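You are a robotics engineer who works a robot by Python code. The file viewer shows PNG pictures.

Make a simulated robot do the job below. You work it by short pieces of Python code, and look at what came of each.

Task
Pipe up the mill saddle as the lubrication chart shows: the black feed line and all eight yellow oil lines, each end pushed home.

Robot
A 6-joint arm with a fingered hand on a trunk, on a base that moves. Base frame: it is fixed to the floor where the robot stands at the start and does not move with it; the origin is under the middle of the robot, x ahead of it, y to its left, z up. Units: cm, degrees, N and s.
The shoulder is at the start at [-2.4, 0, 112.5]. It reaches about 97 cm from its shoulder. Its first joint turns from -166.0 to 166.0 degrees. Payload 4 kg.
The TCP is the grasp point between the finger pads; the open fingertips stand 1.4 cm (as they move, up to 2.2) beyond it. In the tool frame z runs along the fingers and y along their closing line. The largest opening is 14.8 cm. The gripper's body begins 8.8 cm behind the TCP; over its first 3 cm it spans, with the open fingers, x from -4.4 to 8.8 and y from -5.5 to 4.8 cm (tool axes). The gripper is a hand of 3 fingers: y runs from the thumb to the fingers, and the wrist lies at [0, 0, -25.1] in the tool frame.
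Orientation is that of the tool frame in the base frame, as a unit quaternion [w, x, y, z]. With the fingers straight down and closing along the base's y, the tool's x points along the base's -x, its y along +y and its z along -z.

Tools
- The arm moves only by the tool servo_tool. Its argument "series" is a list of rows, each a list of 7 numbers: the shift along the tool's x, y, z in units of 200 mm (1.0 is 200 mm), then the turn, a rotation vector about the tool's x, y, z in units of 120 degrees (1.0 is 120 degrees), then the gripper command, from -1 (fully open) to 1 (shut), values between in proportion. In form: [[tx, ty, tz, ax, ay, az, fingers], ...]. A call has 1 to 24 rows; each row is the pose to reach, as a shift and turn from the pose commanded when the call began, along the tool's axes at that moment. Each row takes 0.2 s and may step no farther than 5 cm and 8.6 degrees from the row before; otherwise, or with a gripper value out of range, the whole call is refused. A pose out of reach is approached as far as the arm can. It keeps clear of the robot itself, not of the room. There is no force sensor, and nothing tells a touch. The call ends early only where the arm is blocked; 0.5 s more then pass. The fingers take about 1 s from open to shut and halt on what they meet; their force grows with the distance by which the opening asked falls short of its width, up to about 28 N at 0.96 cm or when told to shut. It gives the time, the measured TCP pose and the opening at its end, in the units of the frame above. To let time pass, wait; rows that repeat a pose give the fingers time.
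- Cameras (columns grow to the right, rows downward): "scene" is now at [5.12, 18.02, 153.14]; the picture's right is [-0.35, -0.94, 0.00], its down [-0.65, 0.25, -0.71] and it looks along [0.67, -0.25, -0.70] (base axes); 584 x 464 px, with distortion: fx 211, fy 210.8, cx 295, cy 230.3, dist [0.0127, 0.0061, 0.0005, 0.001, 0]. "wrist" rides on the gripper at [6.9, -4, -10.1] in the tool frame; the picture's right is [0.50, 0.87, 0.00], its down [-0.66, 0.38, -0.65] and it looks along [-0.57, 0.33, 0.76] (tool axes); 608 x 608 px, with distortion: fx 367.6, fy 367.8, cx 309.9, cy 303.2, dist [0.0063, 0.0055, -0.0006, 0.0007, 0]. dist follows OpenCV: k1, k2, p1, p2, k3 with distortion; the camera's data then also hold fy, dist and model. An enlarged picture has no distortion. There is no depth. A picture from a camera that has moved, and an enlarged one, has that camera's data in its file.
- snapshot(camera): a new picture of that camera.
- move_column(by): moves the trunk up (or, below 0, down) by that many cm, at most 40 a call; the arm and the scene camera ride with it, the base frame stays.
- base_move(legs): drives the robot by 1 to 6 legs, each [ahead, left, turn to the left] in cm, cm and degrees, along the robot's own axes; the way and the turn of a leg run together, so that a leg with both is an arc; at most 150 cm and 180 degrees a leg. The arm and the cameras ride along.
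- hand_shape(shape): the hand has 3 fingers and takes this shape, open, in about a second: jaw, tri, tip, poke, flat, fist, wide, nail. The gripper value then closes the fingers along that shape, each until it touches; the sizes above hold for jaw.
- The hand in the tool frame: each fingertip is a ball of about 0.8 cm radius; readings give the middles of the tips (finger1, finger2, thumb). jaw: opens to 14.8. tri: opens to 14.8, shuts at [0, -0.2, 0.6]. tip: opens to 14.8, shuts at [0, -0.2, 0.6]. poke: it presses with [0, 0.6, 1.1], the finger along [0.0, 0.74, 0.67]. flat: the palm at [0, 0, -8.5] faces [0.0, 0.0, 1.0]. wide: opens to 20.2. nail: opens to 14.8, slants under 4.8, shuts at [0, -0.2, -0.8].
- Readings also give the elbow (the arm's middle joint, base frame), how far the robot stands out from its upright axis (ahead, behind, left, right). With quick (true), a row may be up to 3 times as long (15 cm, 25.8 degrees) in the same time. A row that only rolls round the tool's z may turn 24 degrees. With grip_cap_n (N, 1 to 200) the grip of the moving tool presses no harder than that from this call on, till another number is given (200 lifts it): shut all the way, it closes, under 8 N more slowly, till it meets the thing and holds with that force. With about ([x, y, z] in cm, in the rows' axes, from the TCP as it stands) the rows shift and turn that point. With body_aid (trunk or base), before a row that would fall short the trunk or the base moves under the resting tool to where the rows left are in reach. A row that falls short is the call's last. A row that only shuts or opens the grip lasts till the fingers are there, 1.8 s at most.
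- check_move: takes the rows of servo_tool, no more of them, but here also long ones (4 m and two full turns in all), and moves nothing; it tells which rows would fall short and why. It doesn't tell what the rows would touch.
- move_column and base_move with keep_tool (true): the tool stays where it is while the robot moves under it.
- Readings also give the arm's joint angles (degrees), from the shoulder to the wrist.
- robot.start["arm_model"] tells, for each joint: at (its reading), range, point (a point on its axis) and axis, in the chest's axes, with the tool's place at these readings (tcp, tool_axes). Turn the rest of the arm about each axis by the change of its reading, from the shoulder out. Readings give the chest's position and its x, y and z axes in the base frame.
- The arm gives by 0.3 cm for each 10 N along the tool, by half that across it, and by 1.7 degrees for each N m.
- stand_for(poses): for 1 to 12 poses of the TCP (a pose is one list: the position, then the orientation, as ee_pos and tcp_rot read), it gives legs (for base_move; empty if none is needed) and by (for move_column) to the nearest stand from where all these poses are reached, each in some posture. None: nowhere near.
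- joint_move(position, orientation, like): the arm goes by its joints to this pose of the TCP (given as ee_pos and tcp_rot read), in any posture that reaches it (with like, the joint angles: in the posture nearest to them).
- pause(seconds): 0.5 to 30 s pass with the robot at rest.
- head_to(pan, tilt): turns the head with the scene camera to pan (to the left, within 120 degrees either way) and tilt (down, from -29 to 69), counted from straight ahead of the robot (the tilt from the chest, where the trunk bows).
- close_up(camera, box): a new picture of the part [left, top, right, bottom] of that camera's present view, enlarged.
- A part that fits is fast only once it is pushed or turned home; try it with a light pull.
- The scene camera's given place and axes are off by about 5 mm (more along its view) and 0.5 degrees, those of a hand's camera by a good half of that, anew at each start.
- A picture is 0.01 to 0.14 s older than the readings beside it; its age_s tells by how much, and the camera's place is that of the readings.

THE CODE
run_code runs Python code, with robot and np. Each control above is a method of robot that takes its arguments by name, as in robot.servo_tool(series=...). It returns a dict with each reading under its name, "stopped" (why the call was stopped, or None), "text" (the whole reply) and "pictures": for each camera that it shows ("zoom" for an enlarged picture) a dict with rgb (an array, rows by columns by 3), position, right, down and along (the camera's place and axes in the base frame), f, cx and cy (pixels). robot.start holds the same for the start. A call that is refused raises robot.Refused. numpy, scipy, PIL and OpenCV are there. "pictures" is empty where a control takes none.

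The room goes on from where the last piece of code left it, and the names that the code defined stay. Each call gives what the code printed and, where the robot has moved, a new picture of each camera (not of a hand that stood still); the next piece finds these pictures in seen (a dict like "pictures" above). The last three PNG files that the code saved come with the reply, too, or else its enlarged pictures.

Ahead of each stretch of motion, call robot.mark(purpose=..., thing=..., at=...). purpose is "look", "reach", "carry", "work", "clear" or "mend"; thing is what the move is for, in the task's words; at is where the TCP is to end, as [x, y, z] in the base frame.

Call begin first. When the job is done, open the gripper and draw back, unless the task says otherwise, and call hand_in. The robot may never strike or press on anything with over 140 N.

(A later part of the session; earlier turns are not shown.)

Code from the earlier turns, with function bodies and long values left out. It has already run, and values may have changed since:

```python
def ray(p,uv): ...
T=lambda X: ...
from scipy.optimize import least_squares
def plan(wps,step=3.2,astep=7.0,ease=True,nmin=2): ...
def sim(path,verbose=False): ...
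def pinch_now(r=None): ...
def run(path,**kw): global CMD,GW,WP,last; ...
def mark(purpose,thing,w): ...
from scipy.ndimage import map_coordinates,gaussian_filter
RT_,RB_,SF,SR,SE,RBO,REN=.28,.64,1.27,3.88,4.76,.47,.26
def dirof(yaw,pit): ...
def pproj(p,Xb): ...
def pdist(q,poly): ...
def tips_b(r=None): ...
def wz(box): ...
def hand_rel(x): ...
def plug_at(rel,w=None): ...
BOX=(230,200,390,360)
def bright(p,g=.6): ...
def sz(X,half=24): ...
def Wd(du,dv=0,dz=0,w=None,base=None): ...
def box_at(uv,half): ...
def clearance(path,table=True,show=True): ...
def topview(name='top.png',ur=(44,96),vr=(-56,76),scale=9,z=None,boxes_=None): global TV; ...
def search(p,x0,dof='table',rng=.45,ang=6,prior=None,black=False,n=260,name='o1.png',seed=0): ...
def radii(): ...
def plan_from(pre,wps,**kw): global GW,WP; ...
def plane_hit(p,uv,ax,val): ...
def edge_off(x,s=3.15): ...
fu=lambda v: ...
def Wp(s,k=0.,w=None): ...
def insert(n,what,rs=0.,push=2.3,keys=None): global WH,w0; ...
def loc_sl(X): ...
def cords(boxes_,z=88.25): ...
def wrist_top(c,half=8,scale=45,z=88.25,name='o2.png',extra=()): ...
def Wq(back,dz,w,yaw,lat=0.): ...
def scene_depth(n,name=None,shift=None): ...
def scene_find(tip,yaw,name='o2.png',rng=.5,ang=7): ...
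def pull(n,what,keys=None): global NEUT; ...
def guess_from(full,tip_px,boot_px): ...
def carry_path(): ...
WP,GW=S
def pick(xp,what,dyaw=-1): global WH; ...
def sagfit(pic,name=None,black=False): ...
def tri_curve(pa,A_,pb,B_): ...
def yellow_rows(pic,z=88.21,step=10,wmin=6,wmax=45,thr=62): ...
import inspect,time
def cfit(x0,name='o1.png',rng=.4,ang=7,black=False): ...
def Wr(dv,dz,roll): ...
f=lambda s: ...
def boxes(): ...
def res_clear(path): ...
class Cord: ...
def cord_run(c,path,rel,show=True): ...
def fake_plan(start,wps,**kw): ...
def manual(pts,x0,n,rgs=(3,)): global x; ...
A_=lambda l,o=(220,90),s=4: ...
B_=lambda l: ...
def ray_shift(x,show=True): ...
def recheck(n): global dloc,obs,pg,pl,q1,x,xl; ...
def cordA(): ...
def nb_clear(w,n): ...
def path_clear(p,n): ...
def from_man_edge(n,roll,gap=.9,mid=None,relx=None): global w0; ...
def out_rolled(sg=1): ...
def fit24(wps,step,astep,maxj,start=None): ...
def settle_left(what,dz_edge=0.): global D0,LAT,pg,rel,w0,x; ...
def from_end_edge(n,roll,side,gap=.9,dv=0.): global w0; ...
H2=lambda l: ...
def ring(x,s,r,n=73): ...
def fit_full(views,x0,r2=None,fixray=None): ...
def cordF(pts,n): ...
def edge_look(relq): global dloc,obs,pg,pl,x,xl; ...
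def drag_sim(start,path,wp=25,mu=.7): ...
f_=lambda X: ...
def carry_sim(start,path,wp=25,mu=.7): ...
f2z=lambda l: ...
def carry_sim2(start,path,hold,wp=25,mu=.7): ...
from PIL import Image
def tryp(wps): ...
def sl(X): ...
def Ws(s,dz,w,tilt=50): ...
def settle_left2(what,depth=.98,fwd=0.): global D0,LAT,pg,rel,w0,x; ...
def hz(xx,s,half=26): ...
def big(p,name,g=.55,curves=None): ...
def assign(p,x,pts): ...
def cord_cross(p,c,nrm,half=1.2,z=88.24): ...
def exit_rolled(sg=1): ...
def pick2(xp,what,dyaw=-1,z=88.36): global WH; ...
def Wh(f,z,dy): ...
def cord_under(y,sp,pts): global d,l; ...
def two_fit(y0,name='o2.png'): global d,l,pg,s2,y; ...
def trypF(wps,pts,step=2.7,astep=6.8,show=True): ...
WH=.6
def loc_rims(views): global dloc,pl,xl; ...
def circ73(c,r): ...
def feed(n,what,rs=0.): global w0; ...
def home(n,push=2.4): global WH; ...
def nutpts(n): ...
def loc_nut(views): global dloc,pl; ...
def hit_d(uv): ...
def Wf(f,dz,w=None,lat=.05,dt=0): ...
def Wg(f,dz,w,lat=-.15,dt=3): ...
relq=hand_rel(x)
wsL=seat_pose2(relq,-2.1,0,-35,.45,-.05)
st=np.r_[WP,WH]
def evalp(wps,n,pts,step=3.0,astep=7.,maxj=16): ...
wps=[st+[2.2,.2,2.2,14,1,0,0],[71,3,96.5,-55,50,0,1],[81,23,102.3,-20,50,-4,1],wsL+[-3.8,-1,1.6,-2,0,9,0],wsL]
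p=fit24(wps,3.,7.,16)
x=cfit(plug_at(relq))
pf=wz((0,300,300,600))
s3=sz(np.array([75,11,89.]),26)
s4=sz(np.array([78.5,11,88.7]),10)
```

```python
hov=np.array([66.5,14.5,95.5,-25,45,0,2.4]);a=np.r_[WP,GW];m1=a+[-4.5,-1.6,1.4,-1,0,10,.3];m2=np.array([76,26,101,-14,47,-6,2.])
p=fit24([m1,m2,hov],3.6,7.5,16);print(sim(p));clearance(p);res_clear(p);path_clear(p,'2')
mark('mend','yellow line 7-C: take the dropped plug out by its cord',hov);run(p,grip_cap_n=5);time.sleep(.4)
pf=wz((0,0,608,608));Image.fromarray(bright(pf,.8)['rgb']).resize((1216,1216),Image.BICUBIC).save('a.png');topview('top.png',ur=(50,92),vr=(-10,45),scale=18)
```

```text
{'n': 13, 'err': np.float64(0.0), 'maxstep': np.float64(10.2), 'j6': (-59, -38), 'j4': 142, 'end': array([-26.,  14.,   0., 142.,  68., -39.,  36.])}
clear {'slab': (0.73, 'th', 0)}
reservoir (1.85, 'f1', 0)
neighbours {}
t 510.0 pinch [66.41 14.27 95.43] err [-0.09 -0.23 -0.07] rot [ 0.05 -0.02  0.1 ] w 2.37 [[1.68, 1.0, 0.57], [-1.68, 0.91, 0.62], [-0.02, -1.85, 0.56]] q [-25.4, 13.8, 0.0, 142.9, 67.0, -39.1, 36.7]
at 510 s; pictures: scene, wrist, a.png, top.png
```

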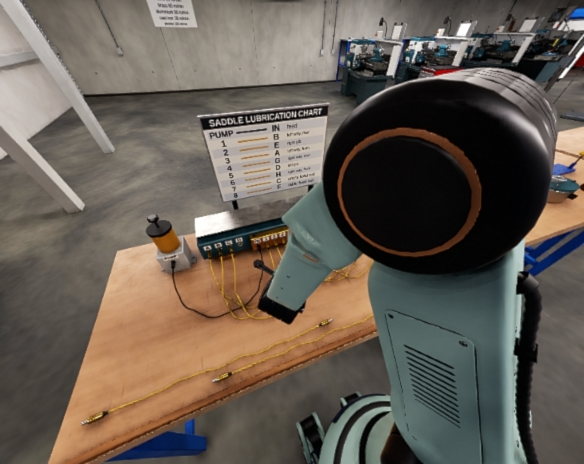

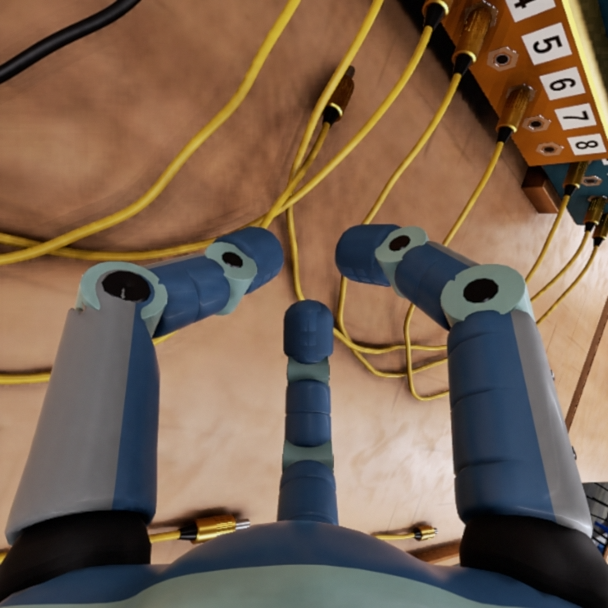

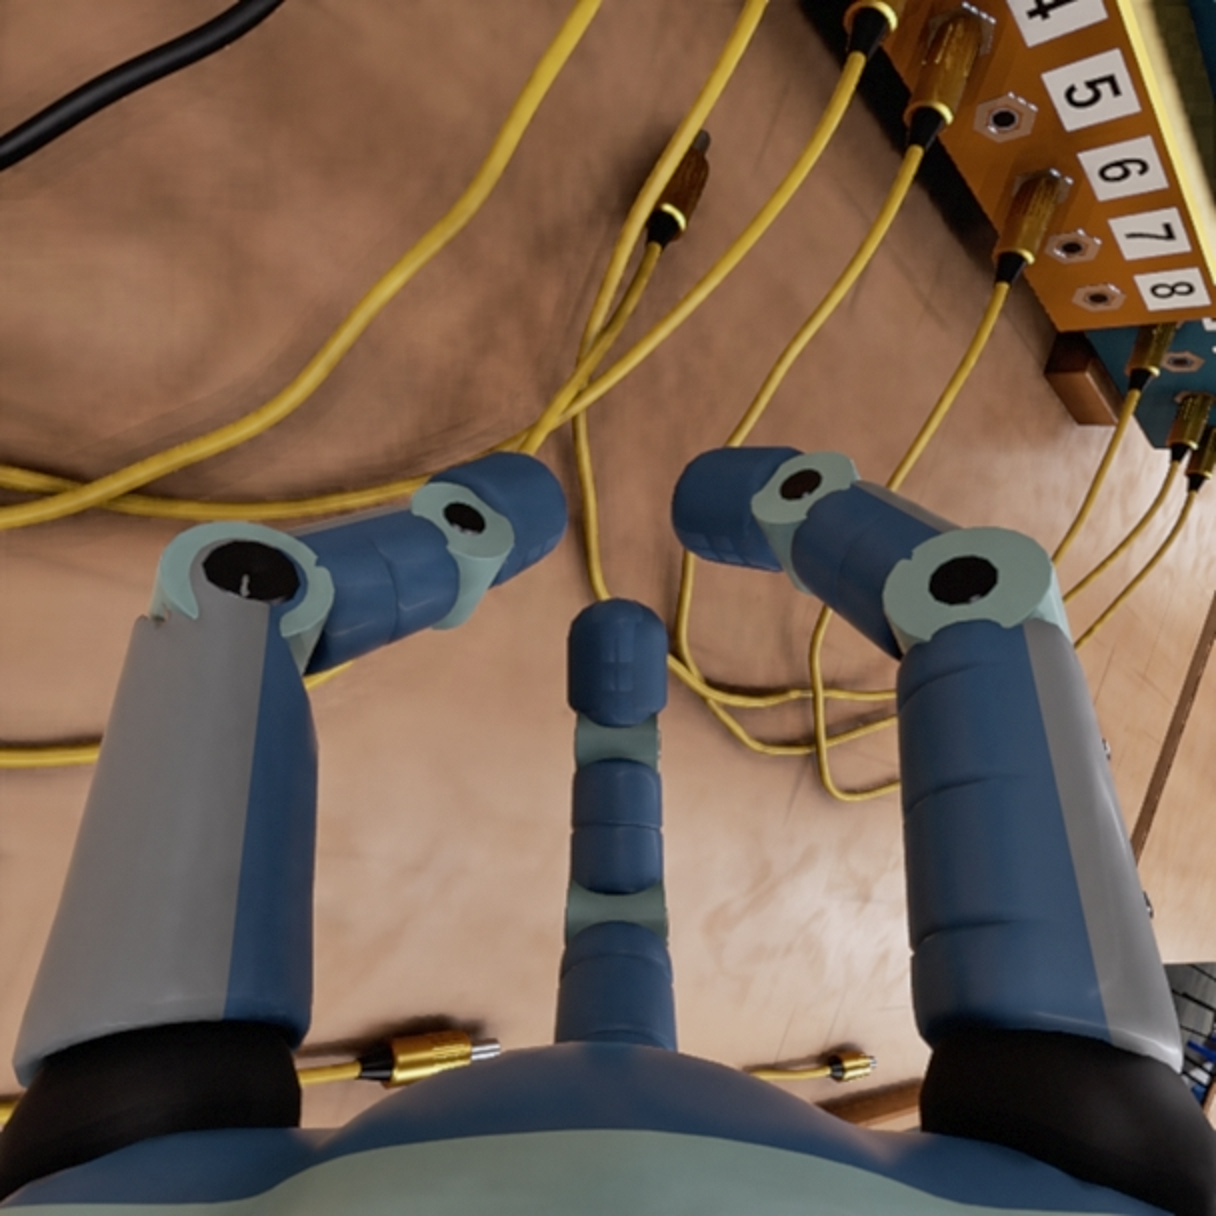

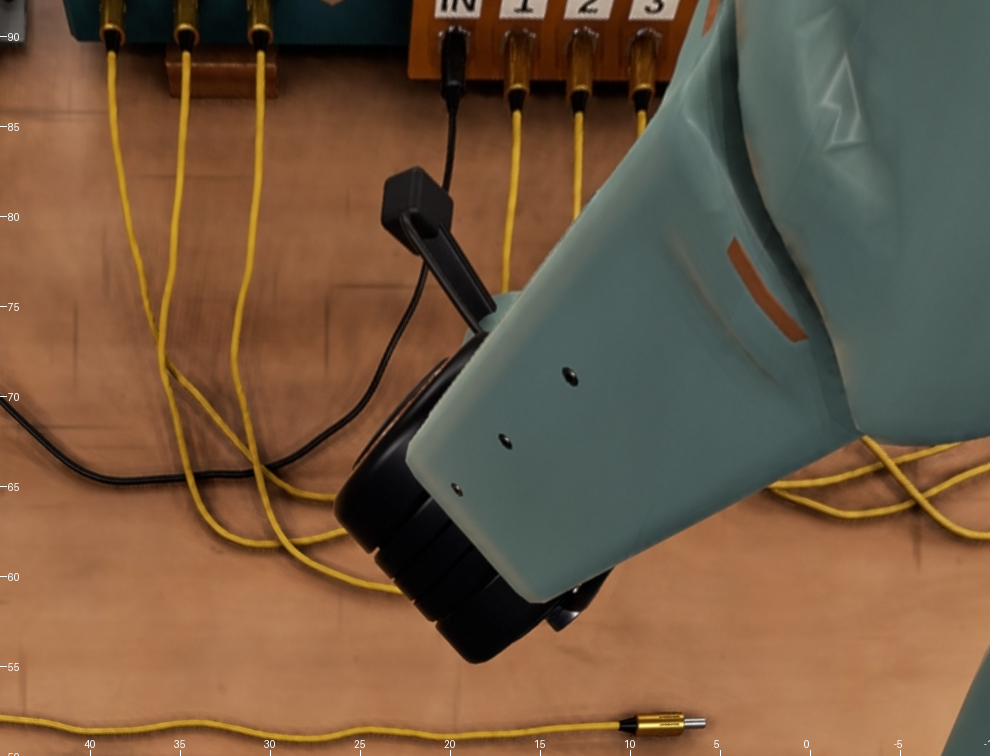

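```python
pA=pf
own=H2([(655,243),(640,285),(612,332),(580,380),(555,412),(535,440)]);
for z in(89.3,90.,90.6): print(z,[plane_hit(pA,q,2,z)[:2].round(1).tolist() for q in own])
print('rear',[plane_hit(pA,q,2,88.3)[:2].round(1).tolist() for q in H2([(345,667),(308,685),(100,752),(0,757)])])
print('cord3',[plane_hit(pA,q,2,88.4)[:2].round(1).tolist() for q in H2([(515,445),(420,487),(320,504),(200,512),(100,500)])])
print(tri_curve(pA,own[:3],s3,H2([(543,410),(550,460),(558,510),(562,548)])).round(2))
print('c3',tri_curve(pA,H2([(790,195),(700,293),(640,352),(590,397)]),s3,H2([(500,105),(535,200),(555,290),(572,380),(585,470),(588,570)])).round(2))
print('c2',tri_curve(pA,H2([(690,125),(640,210),(610,285),(590,340)]),s3,H2([(357,150),(400,260),(440,365),(475,440),(540,527)])).round(2))
xs=search(s4,np.array([81.3,10.5,88.3,-12,-14.]),'free',rng=.4,ang=6,name='o1.png',n=500)
```

```text
89.3 [[76.5, 11.4], [75.2, 11.4], [73.6, 11.7], [71.9, 12.1], [70.8, 12.5], [69.8, 12.8]]
90.0 [[76.1, 11.9], [74.8, 11.9], [73.3, 12.2], [71.7, 12.6], [70.6, 12.9], [69.7, 13.2]]
90.6 [[75.7, 12.3], [74.5, 12.2], [73.0, 12.5], [71.5, 12.9], [70.4, 13.3], [69.6, 13.5]]
rear [[62.5, 15.0], [61.9, 15.7], [59.4, 19.4], [59.1, 21.1]]
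cord3 [[69.7, 12.8], [67.5, 14.9], [66.2, 17.1], [65.1, 19.4], [64.6, 21.1]]
[[76.26 11.67 89.66  0.01]
 [74.63 12.1  90.39  0.  ]
 [73.06 12.46 90.49  0.01]]
c3 [[76.99 11.23 93.81  0.02]
 [74.44 11.59 92.3   0.02]
 [72.7  12.   91.34  0.01]
 [71.17 12.59 90.81  0.23]]
c2 [[77.02 13.96 92.9   0.03]
 [75.35 13.73 91.79  0.  ]
 [73.84 13.26 90.91  0.01]
 [72.42 13.16 90.78  0.3 ]]
plug [ 81.01  10.62  88.01 -11.9  -13.89] score 1.32 1.32 res 0.33
at 510 s; pictures: o1.png
```

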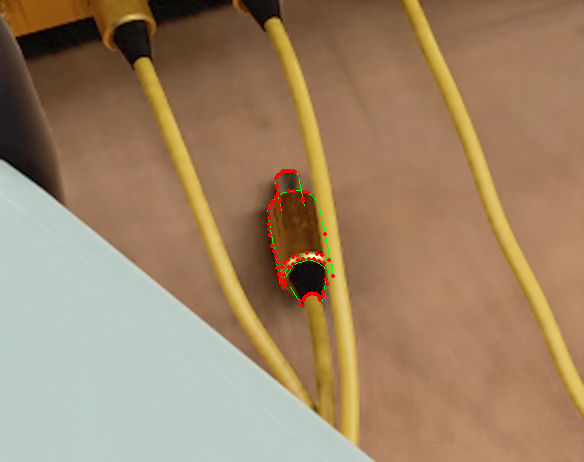

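```python
hv=np.array([67.3,13.6,92.0,-18,50,0,2.3]);p=plan([hv],step=1.8);print(sim(p),sim([np.array([67.3,13.9,89.4,-18,52,0,1])]))
run(p,grip_cap_n=5);time.sleep(.3);pB=wz((0,0,608,608));Image.fromarray(bright(pB,.8)['rgb']).resize((1216,1216),Image.BICUBIC).save('a.png');print(tips_b().round(2))
```

```text
{'n': 4, 'err': np.float64(0.0), 'maxstep': np.float64(9.1), 'j6': (-49, -40), 'j4': 146, 'end': array([-22.,  22.,   0., 146.,  44., -49.,  53.])} {'n': 1, 'err': np.float64(0.0), 'maxstep': np.float64(25.5), 'j6': (-55, -55), 'j4': 146, 'end': array([-23.,  29.,   0., 146.,  41., -55.,  59.])}
t 511.3 pinch [67.2  13.66 92.  ] err [-0.1   0.06 -0.  ] rot [ 0.01 -0.02  0.15] w 2.37 [[1.68, 1.0, 0.57], [-1.68, 0.91, 0.62], [-0.02, -1.85, 0.56]] q [-22.1, 22.2, 0.0, 146.5, 43.7, -48.7, 53.7]
[[68.95 13.07 94.16]
 [66.68 12.12 91.86]
 [67.66 15.19 91.95]]
at 511 s; pictures: scene, wrist, a.png
```

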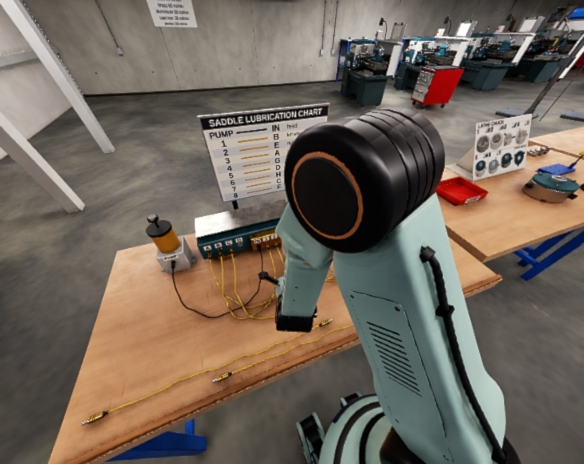

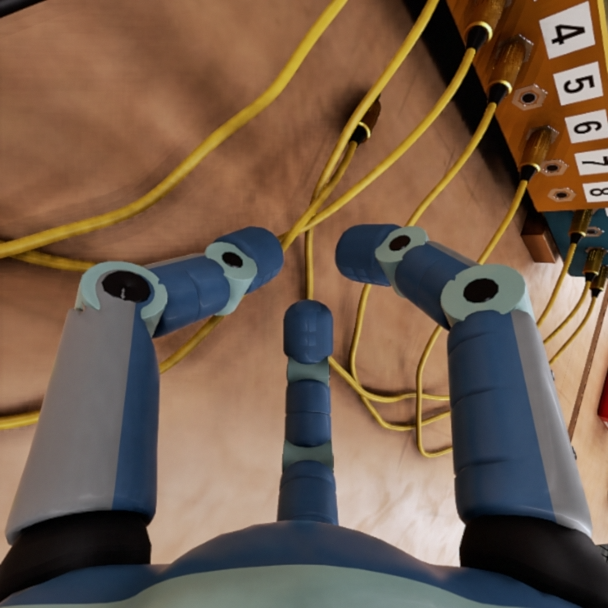

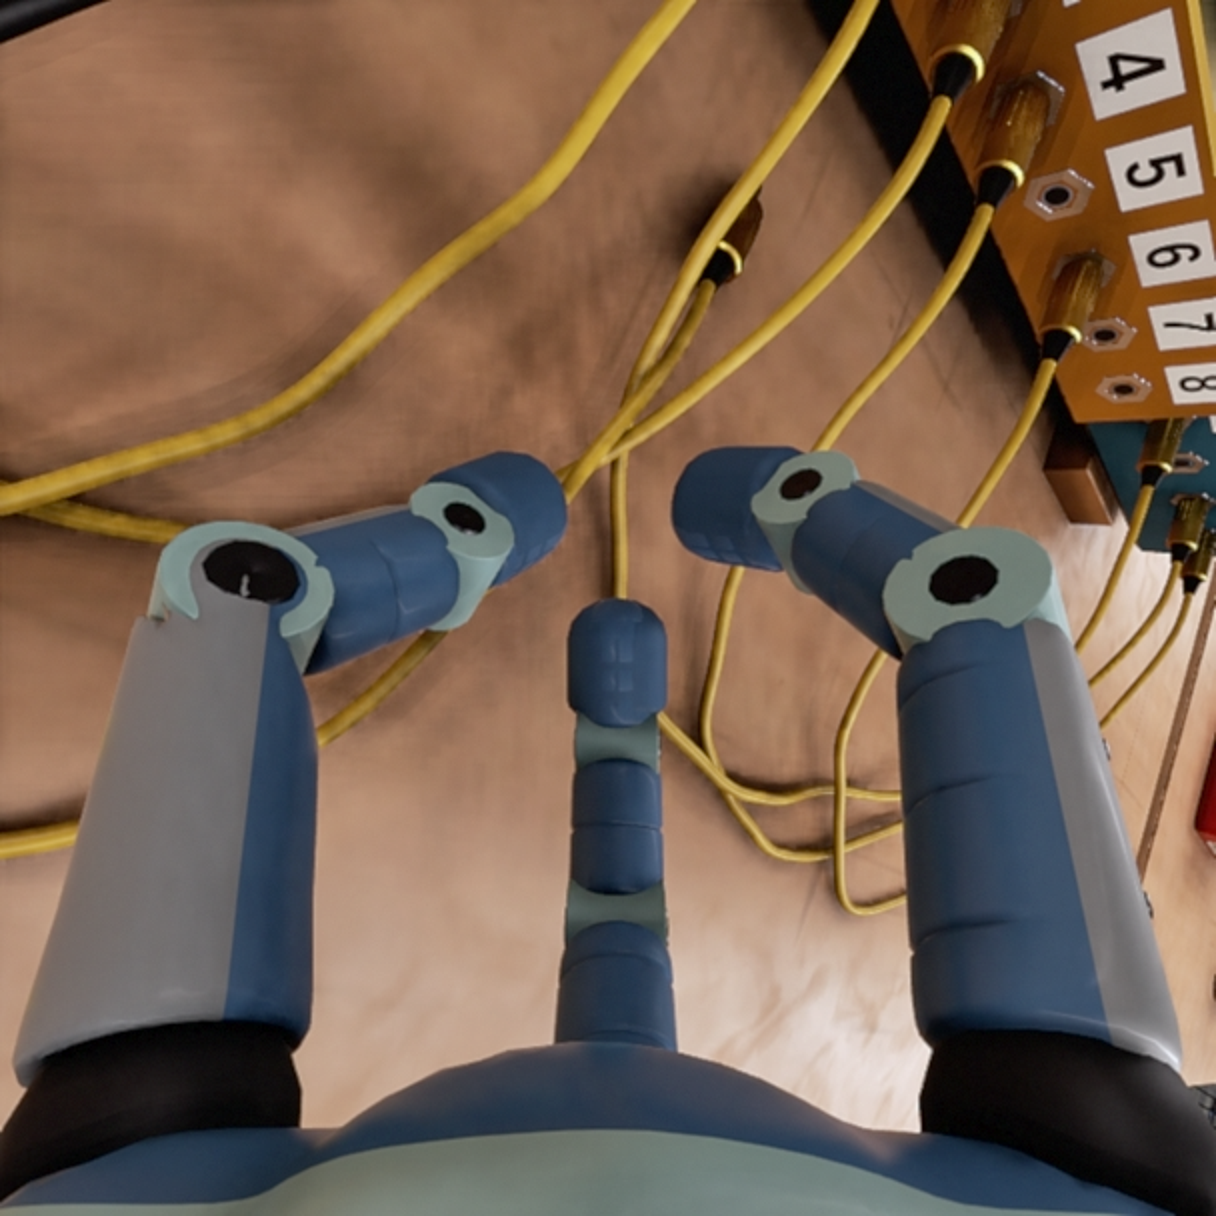

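```python
polyB=H2([(708,283),(688,330),(655,382),(620,425),(592,460),(568,492),(500,572),(437,638),(385,688),(322,735),(200,795),(75,833),(0,845)])
print(tri_curve(pA,own+H2([(345,667),(308,685)]),pB,polyB).round(2))
c3B=H2([(940,105),(880,215),(780,320),(690,398),(625,443),(560,480),(400,530),(260,540),(180,535),(100,524),(40,508)])
print(tri_curve(pA,H2([(640,352),(590,397),(515,445),(420,487),(320,504),(200,512)]),pB,c3B).round(2))
c2B=H2([(690,270),(655,340),(632,390),(620,460),(619,540),(621,595),(640,665),(665,720),(720,782),(760,798),(830,793)])
print(tri_curve(pA,H2([(582,430),(585,500),(598,590),(670,660),(720,695)]),pB,c2B).round(2))
print('c4',[plane_hit(pB,q,2,88.25)[:2].round(1).tolist() for q in H2([(735,572),(718,640),(708,715),(715,770),(745,820),(780,853)])])
print('c2',[plane_hit(pB,q,2,88.25)[:2].round(1).tolist() for q in H2([(619,540),(621,595),(665,720),(690,750)])])
```

```text
[[76.82 11.09 88.74  0.01]
 [75.57 10.99 88.62  0.  ]
 [73.62 11.68 89.22  0.01]
 [72.14 11.77 88.68  0.  ]
 [70.77 12.55 89.36  0.  ]
 [69.78 12.95 89.6   0.01]
 [60.59 10.64 77.47  0.  ]
 [60.29 13.06 80.97  0.01]]
[[ 73.23  11.18  90.14   0.  ]
 [ 74.82   5.79  79.85   0.  ]
 [ 69.23  13.89  90.45   0.03]
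 [ 66.41  19.87 100.39   0.  ]
 [ 65.9   21.18 102.26   0.  ]
 [ 65.05  19.3   88.05   0.01]]
[[70.98 10.97 88.44  0.01]
 [69.11 10.25 88.81  0.01]
 [66.69 10.1  90.72  0.01]
 [65.5   3.39 87.53  0.02]
 [64.89  0.64 87.97  0.  ]]
c4 [[71.0, 5.2], [68.8, 4.8], [66.6, 4.0], [65.2, 2.7], [64.0, 0.1], [63.4, -2.6]]
c2 [[69.7, 10.0], [68.4, 9.2], [65.9, 5.7], [65.4, 4.2]]
at 511 s; pictures: none, as the robot has not moved
```

```python
def cord_width(uv,tg,half=22):
    """3D centre of a yellow cord from its apparent width; uv, tg in the full hand picture"""
    full=wz((0,0,608,608));X0=plane_hit(full,uv,2,89.5);X1=plane_hit(full,np.array(uv)+2*np.array(tg)/np.hypot(*tg),2,89.5);p=wz(box_at(np.array(uv),half));c=pproj(p,X0)[0];t=pproj(p,X1)[0]-c;t/=np.hypot(*t);n=np.array([-t[1],t[0]])
    s=np.arange(-190,190,.5);E=[]
    for k in np.arange(-30,31,6):
        q=c+k*t+s[:,None]*n;col=np.array([map_coordinates(p['rgb'][...,ch].astype(float),[q[:,1],q[:,0]],order=1) for ch in range(3)]);m=(col[1]-col[2])/(col[0]+8);m=np.convolve(m,np.ones(5)/5,'same')
        idx=np.flatnonzero(np.convolve(m>.33,np.ones(21),'same')>10);r=min(np.split(idx,np.flatnonzero(np.diff(idx)>1)+1),key=lambda r:abs(s[r].mean()));E.append((k,s[r[0]],s[r[-1]]))
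    E=np.array(E);sl_=np.polyfit(E[:,0],E[:,1:].mean(1),1)[0];a,b=np.median(E[:,1]-sl_*E[:,0]),np.median(E[:,2]-sl_*E[:,0])
    (o,da),(_,db)=ray(p,c+a*n),ray(p,c+b*n);da,db=da/np.linalg.norm(da),db/np.linalg.norm(db);ang=np.arccos(da@db)/np.hypot(1,sl_);m=(da+db)/np.linalg.norm(da+db)
    return T(o),T(m),ang
for nm,uv,tg in(('ref cord4',(356,335),(-.12,1)),('ref own',(20,420),(1,-.15)),('own a',(287,242),(-.6,.8)),('own b',(206,331),(-.7,.7)),('own c',(178,355),(-.8,.6)),('own d',(320,200),(-.6,.8))):
    o,m,ang=cord_width(uv,tg);print(nm,'D if on bench',round(ang*(88.24-o[2])/m[2],3),'centre for D=.5',(o+m*.5/ang).round(2),m.round(2))
```

```text
ref cord4 D if on bench 0.317 centre for D=.5 [69.81 -5.68 79.68] [ 0.14 -0.76 -0.64]
ref own D if on bench 0.396 centre for D=.5 [58.33 17.98 84.37] [-0.31 -0.21 -0.93]
own a D if on bench 0.717 centre for D=.5 [68.51 15.24 92.72] [ 0.3  -0.53 -0.79]
own b D if on bench 0.426 centre for D=.5 [64.64 12.72 85.67] [-0.   -0.48 -0.88]
own c D if on bench 0.416 centre for D=.5 [62.97 13.24 85.27] [-0.08 -0.45 -0.89]
own d D if on bench 0.683 centre for D=.5 [70.88 14.26 92.2 ] [ 0.42 -0.53 -0.73]
at 511 s; pictures: 1757_zoom.png, 1758_zoom.png, 1759_zoom.png
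```

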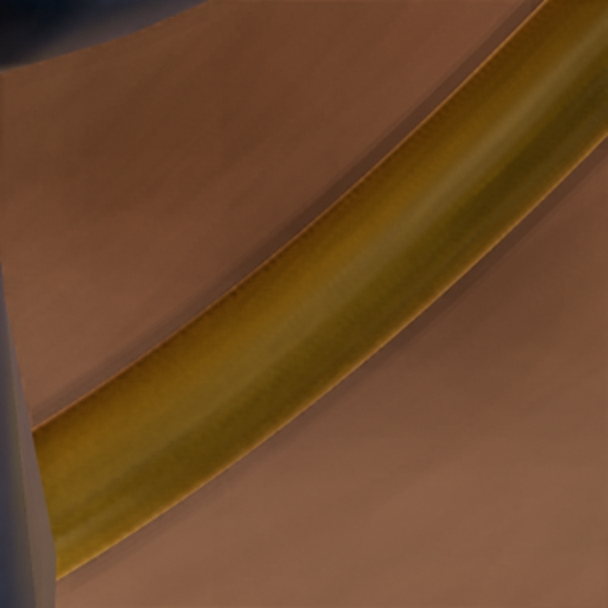

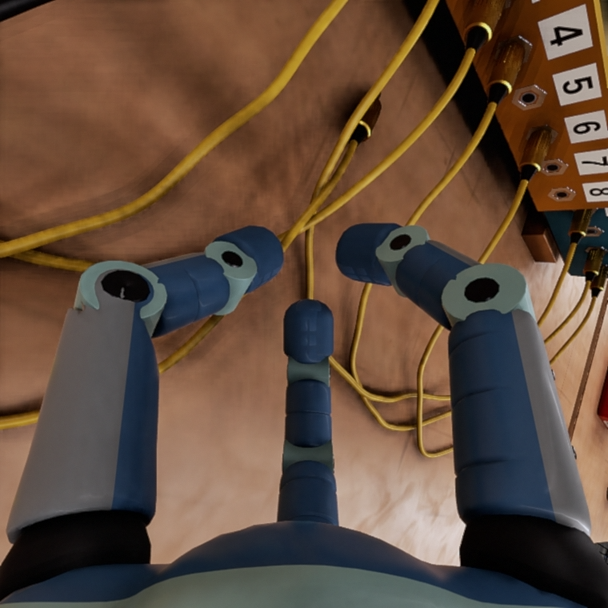

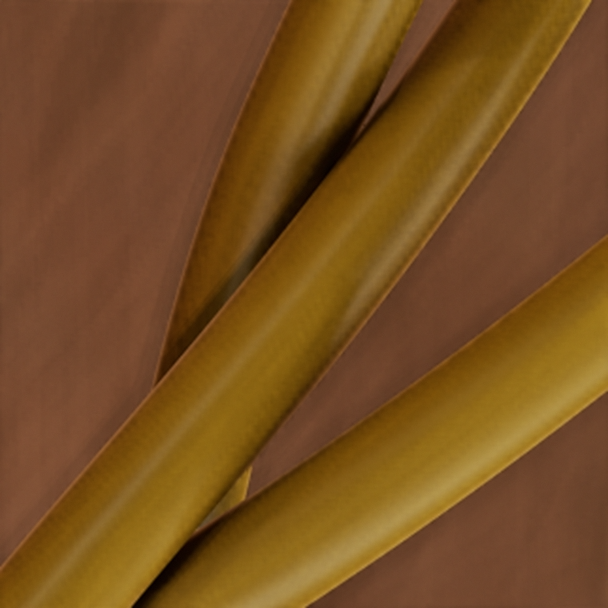

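```python
def cyl(p,A,B_,D):
    ra=[T(ray(p,q)[1]) for q in A];rb=[T(ray(p,q)[1]) for q in B_];u=lambda v:v/np.linalg.norm(v);na=u(np.cross(ra[0],ra[-1]));nb=u(np.cross(rb[0],rb[-1]));a,b=u(ra[1]),u(rb[1])
    ang=(abs(np.arcsin((a-b)@na))+abs(np.arcsin((a-b)@nb)))/2;m=u(a+b);o=T(ray(p,A[0])[0]);return (o+m*D/ang).round(2),round(ang*(88.24-o[2])/m[2],3)
pc=wz(box_at(np.array((178,355)),22));pd=wz(box_at(np.array((320,200)),22))
print('c',cyl(pc,[(130,362),(240,287),(350,190)],[(230,468),(340,378),(450,285)],.48))
print('d',cyl(pd,[(160,380),(250,272),(340,160)],[(270,440),(350,342),(440,222)],.48))
pr1=wz(box_at(np.array((356,335)),22));pr2=wz(box_at(np.array((290,238)),22));pr3=wz(box_at(np.array((24,420)),22))
for p_,n_ in((pr1,'o1.png'),(pr2,'o2.png'),(pr3,'o3.png')): Image.fromarray(bright(p_,.7)['rgb']).save(n_)
```

```text
c (array([62.89, 13.37, 85.42]), np.float64(0.403))
d (array([73.54, 10.81, 87.68]), np.float64(0.463))
at 511 s; pictures: o1.png, o2.png, o3.png
```

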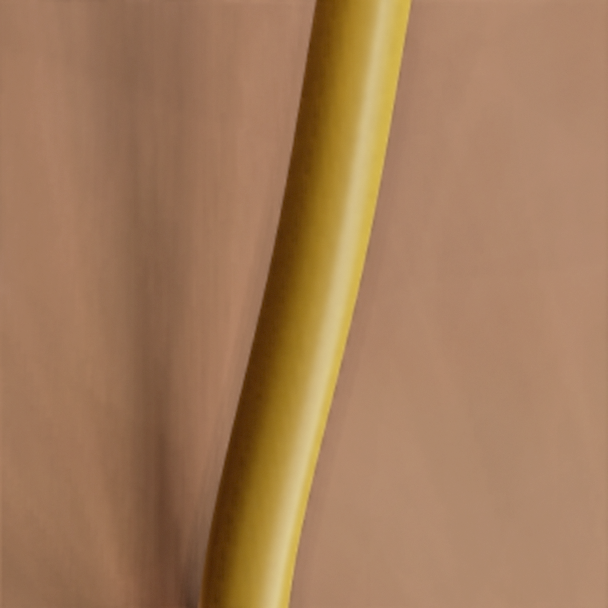

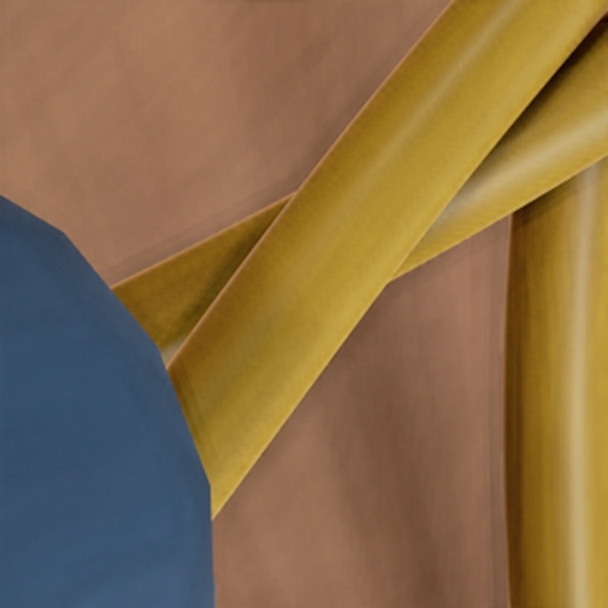

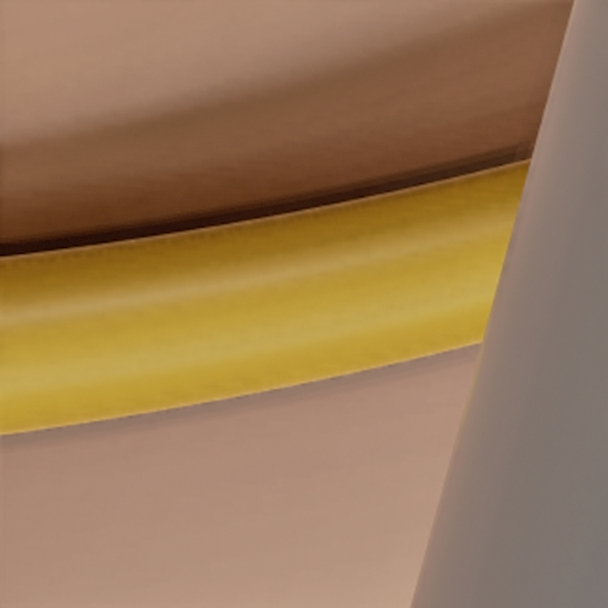

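```python
print('gauge',cyl(pr3,[(60,247),(260,217),(460,176)],[(90,421),(290,388),(470,346)],.4))
print('c',cyl(pc,[(130,362),(240,287),(350,190)],[(230,468),(340,378),(450,285)],.4))
print('d',cyl(pd,[(160,380),(250,272),(340,160)],[(270,440),(350,342),(440,222)],.4))
print('a',cyl(pr2,[(180,350),(240,270),(300,188)],[(280,430),(340,345),(400,266)],.4))
print('cord2',cyl(pr2,[(508,300),(505,400),(506,500)],[(508+128,300),(505+128,400),(506+128,500)],.4))
```

```text
gauge (array([59.78, 18.88, 88.61]), np.float64(0.41))
c (array([63.18, 14.83, 88.35]), np.float64(0.403))
d (array([72.06, 12.7 , 90.24]), np.float64(0.463))
a (array([69.79, 13.18, 89.92]), np.float64(0.451))
cord2 (array([69.68, 12.8 , 90.98]), np.float64(0.491))
at 511 s; pictures: none, as the robot has not moved
```

```python
w0=np.array([68.6,13.25,88.62,-25,53,6,.2]);print(sim([w0]))
r1=Wd(-.7,.2,2.2,w=2.2);r1[3:6]=[-21,51,2];r2=Wd(-.1,0,1.1,w=2.05);r2[3:6]=[-24,53,5]
mark('mend','yellow line 7-C: take the dropped plug out by its cord',w0)
run([r1,r2,Wd(0,0,.5,w=1.9),Wd(0,0,.2,w=1.5),Wd(0,0,0,w=.2),Wd(0,0,0,w=.2)],grip_cap_n=7);print(radii(),tips_b().round(2).tolist());time.sleep(.2)
pg=wz((200,150,420,370));Image.fromarray(bright(pg,.65)['rgb']).resize((912,912)).save('o1.png')
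```

```text
{'n': 1, 'err': np.float64(0.0), 'maxstep': np.float64(13.0), 'j6': (-57, -57), 'j4': 143, 'end': array([-22.,  32.,   0., 143.,  43., -57.,  67.])}
t 512.9 pinch [68.49 13.17 88.71] err [-0.11 -0.08  0.09] rot [0.07 0.05 0.22] w 0.01 [[0.96, 0.59, 0.78], [-0.7, 0.54, 0.69], [-0.03, -0.88, 0.75]] q [-22.2, 31.6, 0.0, 143.6, 42.8, -56.7, 66.7]
[1.13 0.88 0.88] [[69.68, 12.42, 90.16], [68.54, 12.22, 88.97], [69.17, 13.66, 89.0]]
at 513 s; pictures: scene, wrist, o1.png
```

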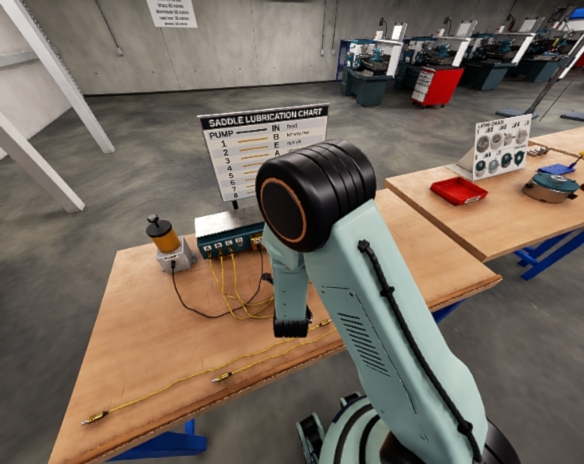

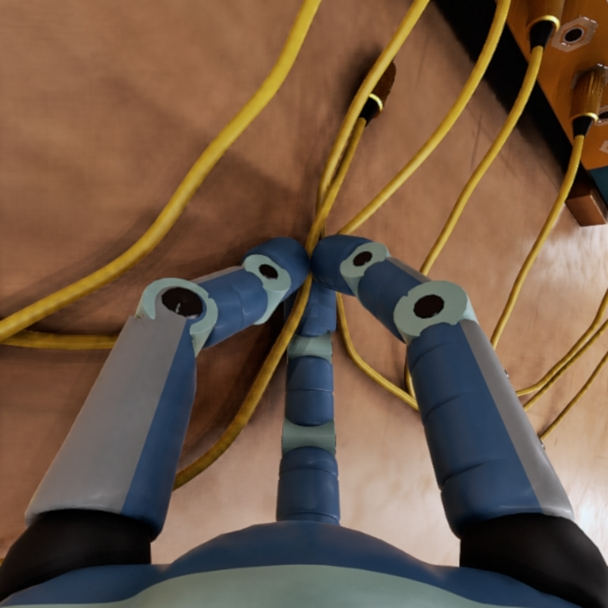

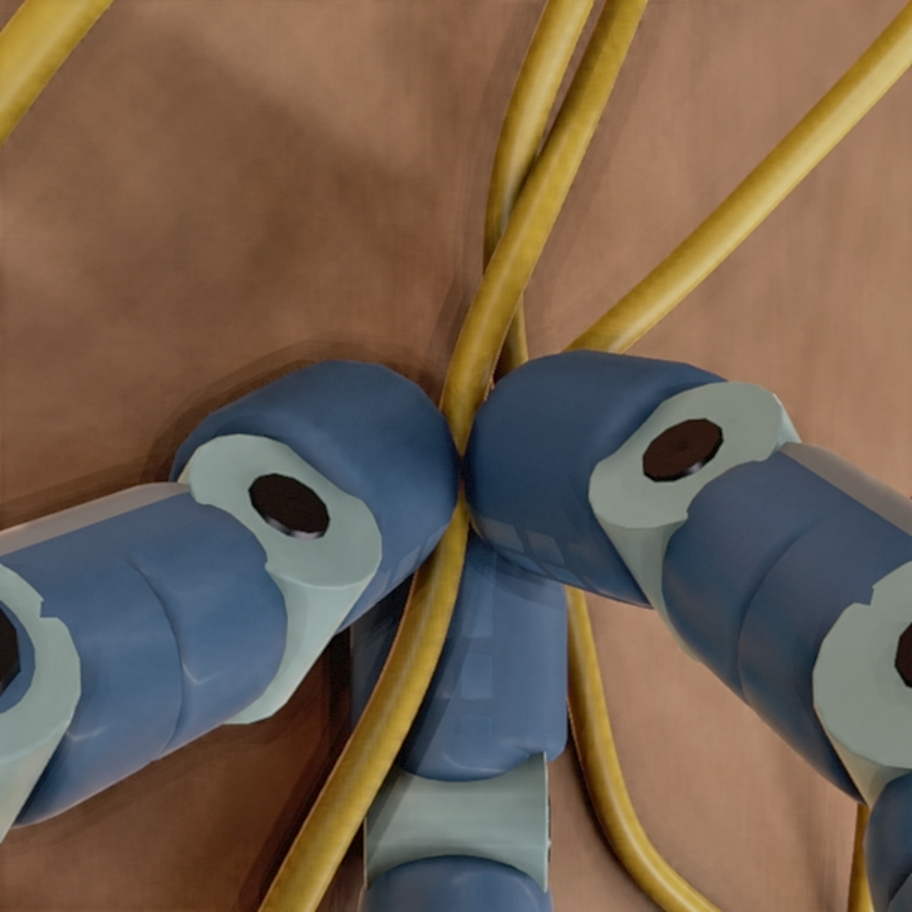

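```python
wps=[[69.5,13.1,91.5,-24,50,3,0],[72.3,12.7,97,-22,42,0,0],[72,12.5,103,-25,38,0,0],[67,11,104,-38,38,0,0]]
p=plan(wps,step=2.0,astep=6);p[:,6]=0;print(sim(p));clearance(p[2:])
for w in([65,10.3,100.5,-45,40,0,0],[62,12.5,96,-50,46,0,0],[58.5,15,90,-55,52,0,0],[66.4,9.2,88.6,-37,46,0,1]): print(sim([np.array(w,float)]))
```

```text
{'n': 12, 'err': np.float64(0.0), 'maxstep': np.float64(12.6), 'j6': (-55, -25), 'j4': 143, 'end': array([-21.,   1.,   0., 132., 113., -37.,  -7.])}
clear {}
{'n': 1, 'err': np.float64(0.0), 'maxstep': np.float64(62.7), 'j6': (-41, -41), 'j4': 136, 'end': array([-23.,   6.,   0., 136., 106., -41.,  11.])}
{'n': 1, 'err': np.float64(0.0), 'maxstep': np.float64(56.1), 'j6': (-50, -50), 'j4': 139, 'end': array([-33.,  16.,   0., 139.,  99., -50.,  34.])}
{'n': 1, 'err': np.float64(0.0), 'maxstep': np.float64(57.3), 'j6': (-58, -58), 'j4': 137, 'end': array([-42.,  31.,   0., 137., 100., -58.,  54.])}
{'n': 1, 'err': np.float64(0.0), 'maxstep': np.float64(19.6), 'j6': (-46, -46), 'j4': 141, 'end': array([-20.,  28.,   0., 141.,  62., -46.,  52.])}
at 513 s; pictures: none, as the robot has not moved
```

```python
pre=np.array([np.r_[WP,0]+[0,0,.3,0,0,0,0]]);p=plan_from(pre,wps[:3],step=2.2,astep=6);p[:,6]=0
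mark('mend','yellow line 7-C: lift the dropped plug out by its cord',p[-1]);run(p,grip_cap_n=7);print(radii());time.sleep(.6)
pB=wz((0,0,608,608));Image.fromarray(bright(pB,.8)['rgb']).resize((1216,1216),Image.BICUBIC).save('a.png')
```

```text
t 515.8 pinch [ 71.72  12.44 102.96] err [-0.28 -0.06 -0.04] rot [-0.23 -0.17  0.26] w 0.01 [[0.77, 0.53, 0.77], [-0.55, 0.35, 0.65], [-0.02, -0.6, 0.66]] q [-16.7, 5.2, 0.0, 129.1, 104.8, -27.1, -13.1]
[0.93 0.65 0.6 ]
at 517 s; pictures: scene, wrist, a.png
```

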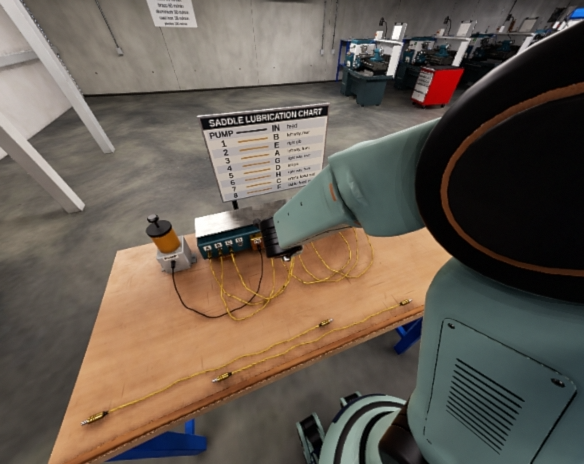

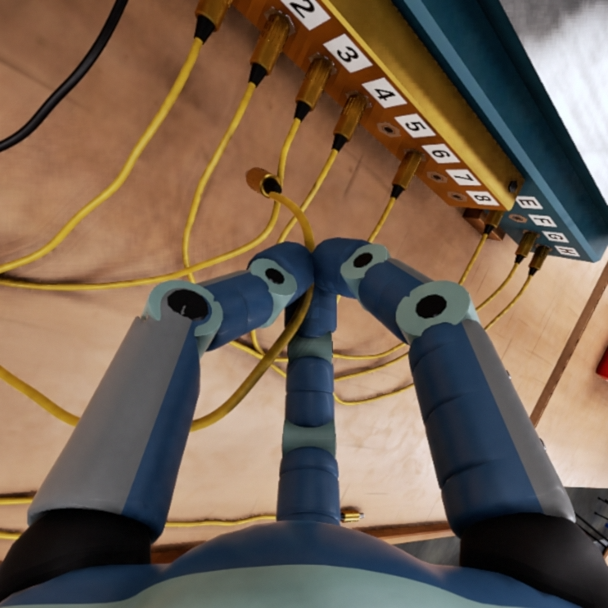

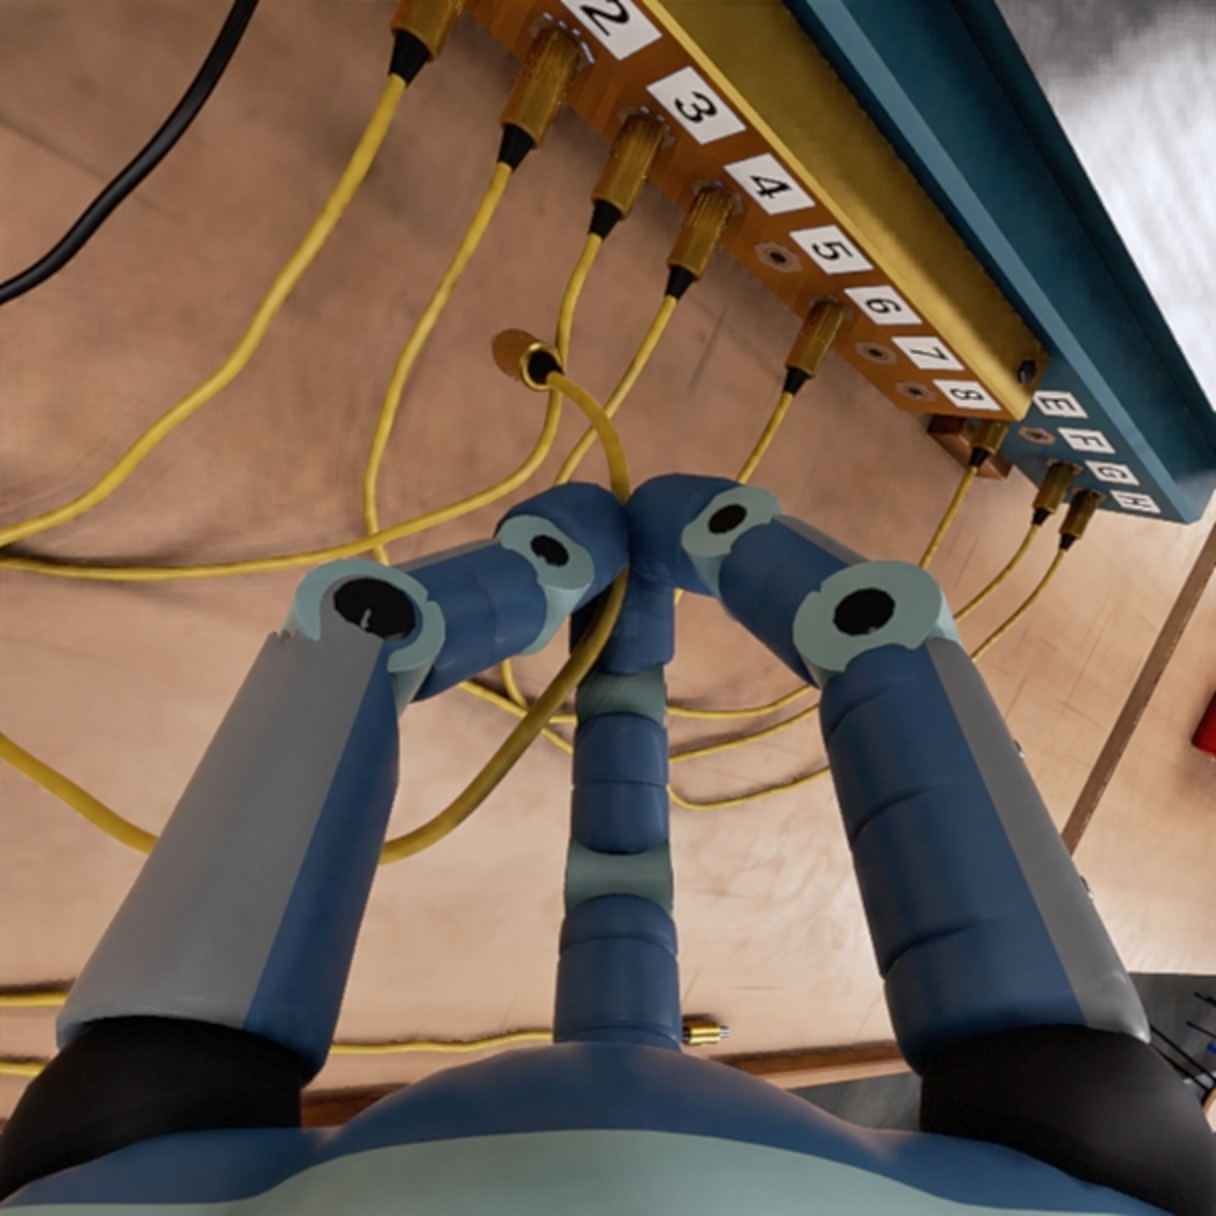

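```python
pz=wz(box_at(np.array((264,180)),26));big(pz,'o1.png',.6);topview('top.png',ur=(52,84),vr=(-14,30),scale=24,z=88.2)
```

```text
at 519 s; pictures: o1.png, top.png
```

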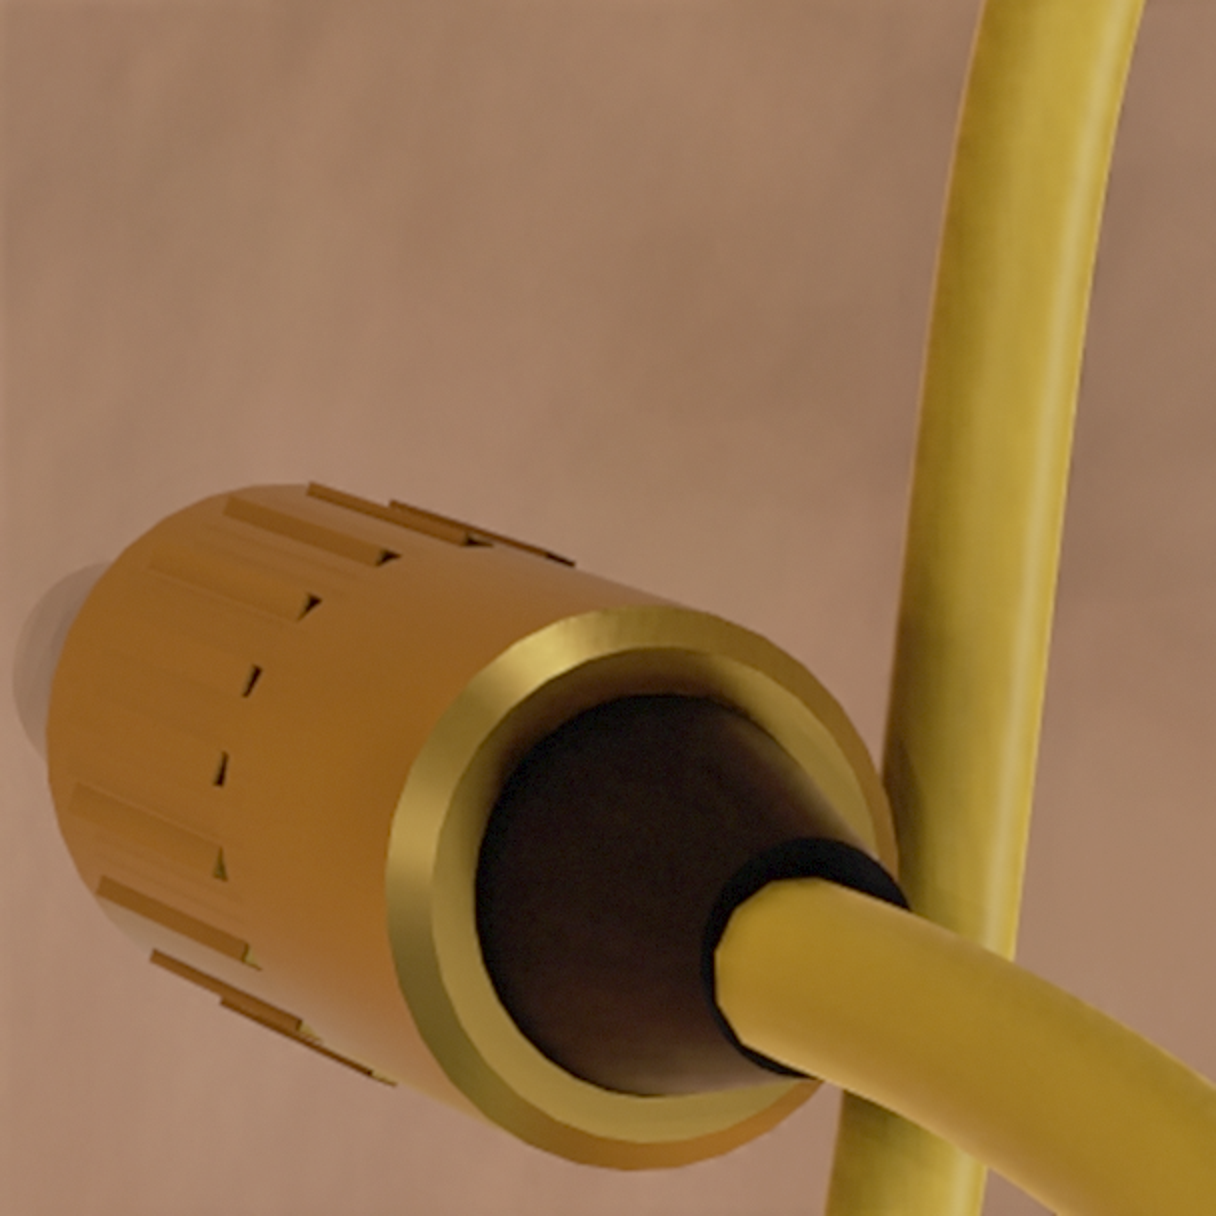

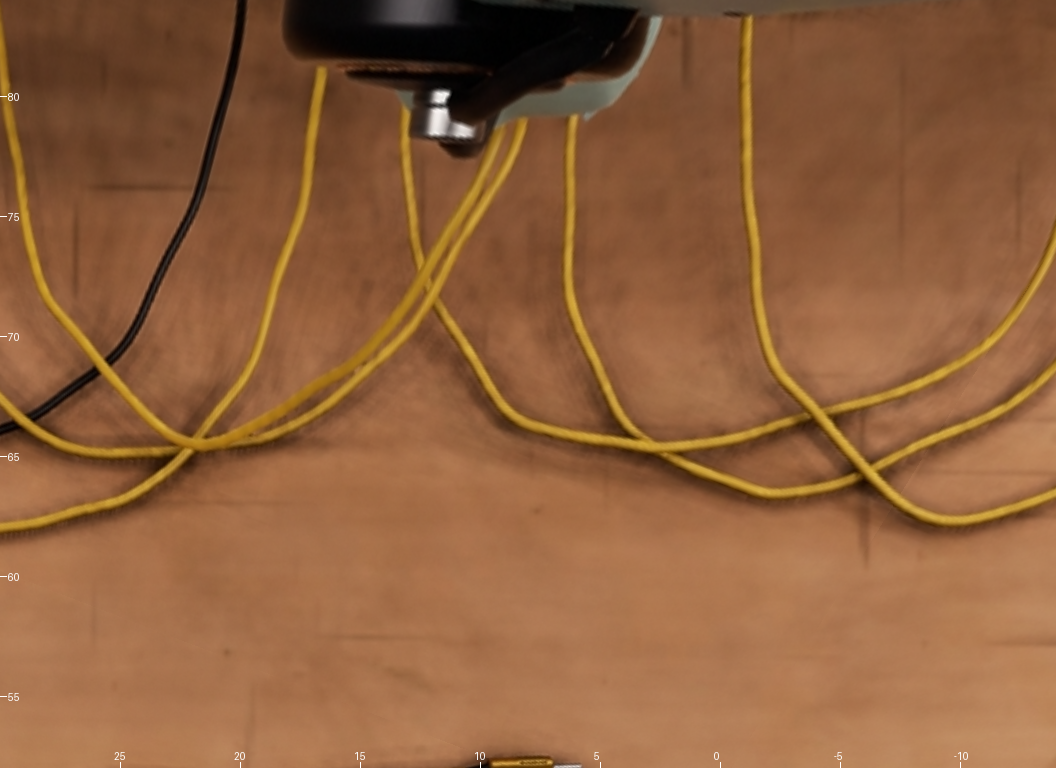

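```python
def fit_rings(p,pts,x0):
    R={'ch1':(3.775,RB_),'front':(1.38,RB_),'end':(.06,.29),'ch2':(3.862,.553)}
    f=lambda y:np.concatenate([[pdist(np.array(q,float),pproj(p,ring(y,*R[k]))) for q in H2(l)] for k,l in pts.items()])
    s=least_squares(f,x0,x_scale=[.1,.1,.1,2,2]);print(s.x.round(2),np.abs(s.fun).mean().round(2));return s.x
o_,r_=[T(a_) for a_ in ray(pz,(320,443))];r_/=np.linalg.norm(r_);c_=o_+r_*18.5;x0=np.r_[c_+3.8*dirof(-20,-70),-20,-70]
xh=fit_rings(pz,dict(ch1=[(625,605),(540,628),(470,685),(415,770),(388,870),(398,980),(440,1070),(510,1135),(590,1165),(680,1166),(760,1135),(700,613),(780,650),(845,712),(885,790)],
 front=[(280,484),(200,505),(125,555),(70,630),(47,720),(60,810),(100,890)],end=[(100,563),(45,595),(15,660),(22,720)]),x0);print(xh[:3]-pinch_now())
print([plane_hit(sz(np.array([67,8.5,88.2]),10),(292,232),2,88.2)])
sp6=sz(np.array([67.5,8,88.2]),14);Image.fromarray(bright(sp6,.8)['rgb']).resize((1168,928),Image.BICUBIC).save('a.png')
```

```text
[ 76.31  11.67  92.22  -6.14 -82.79] 0.81
[  4.591  -0.772 -10.742]
[array([67.358,  8.583, 88.2  ])]
at 519 s; pictures: a.png
```

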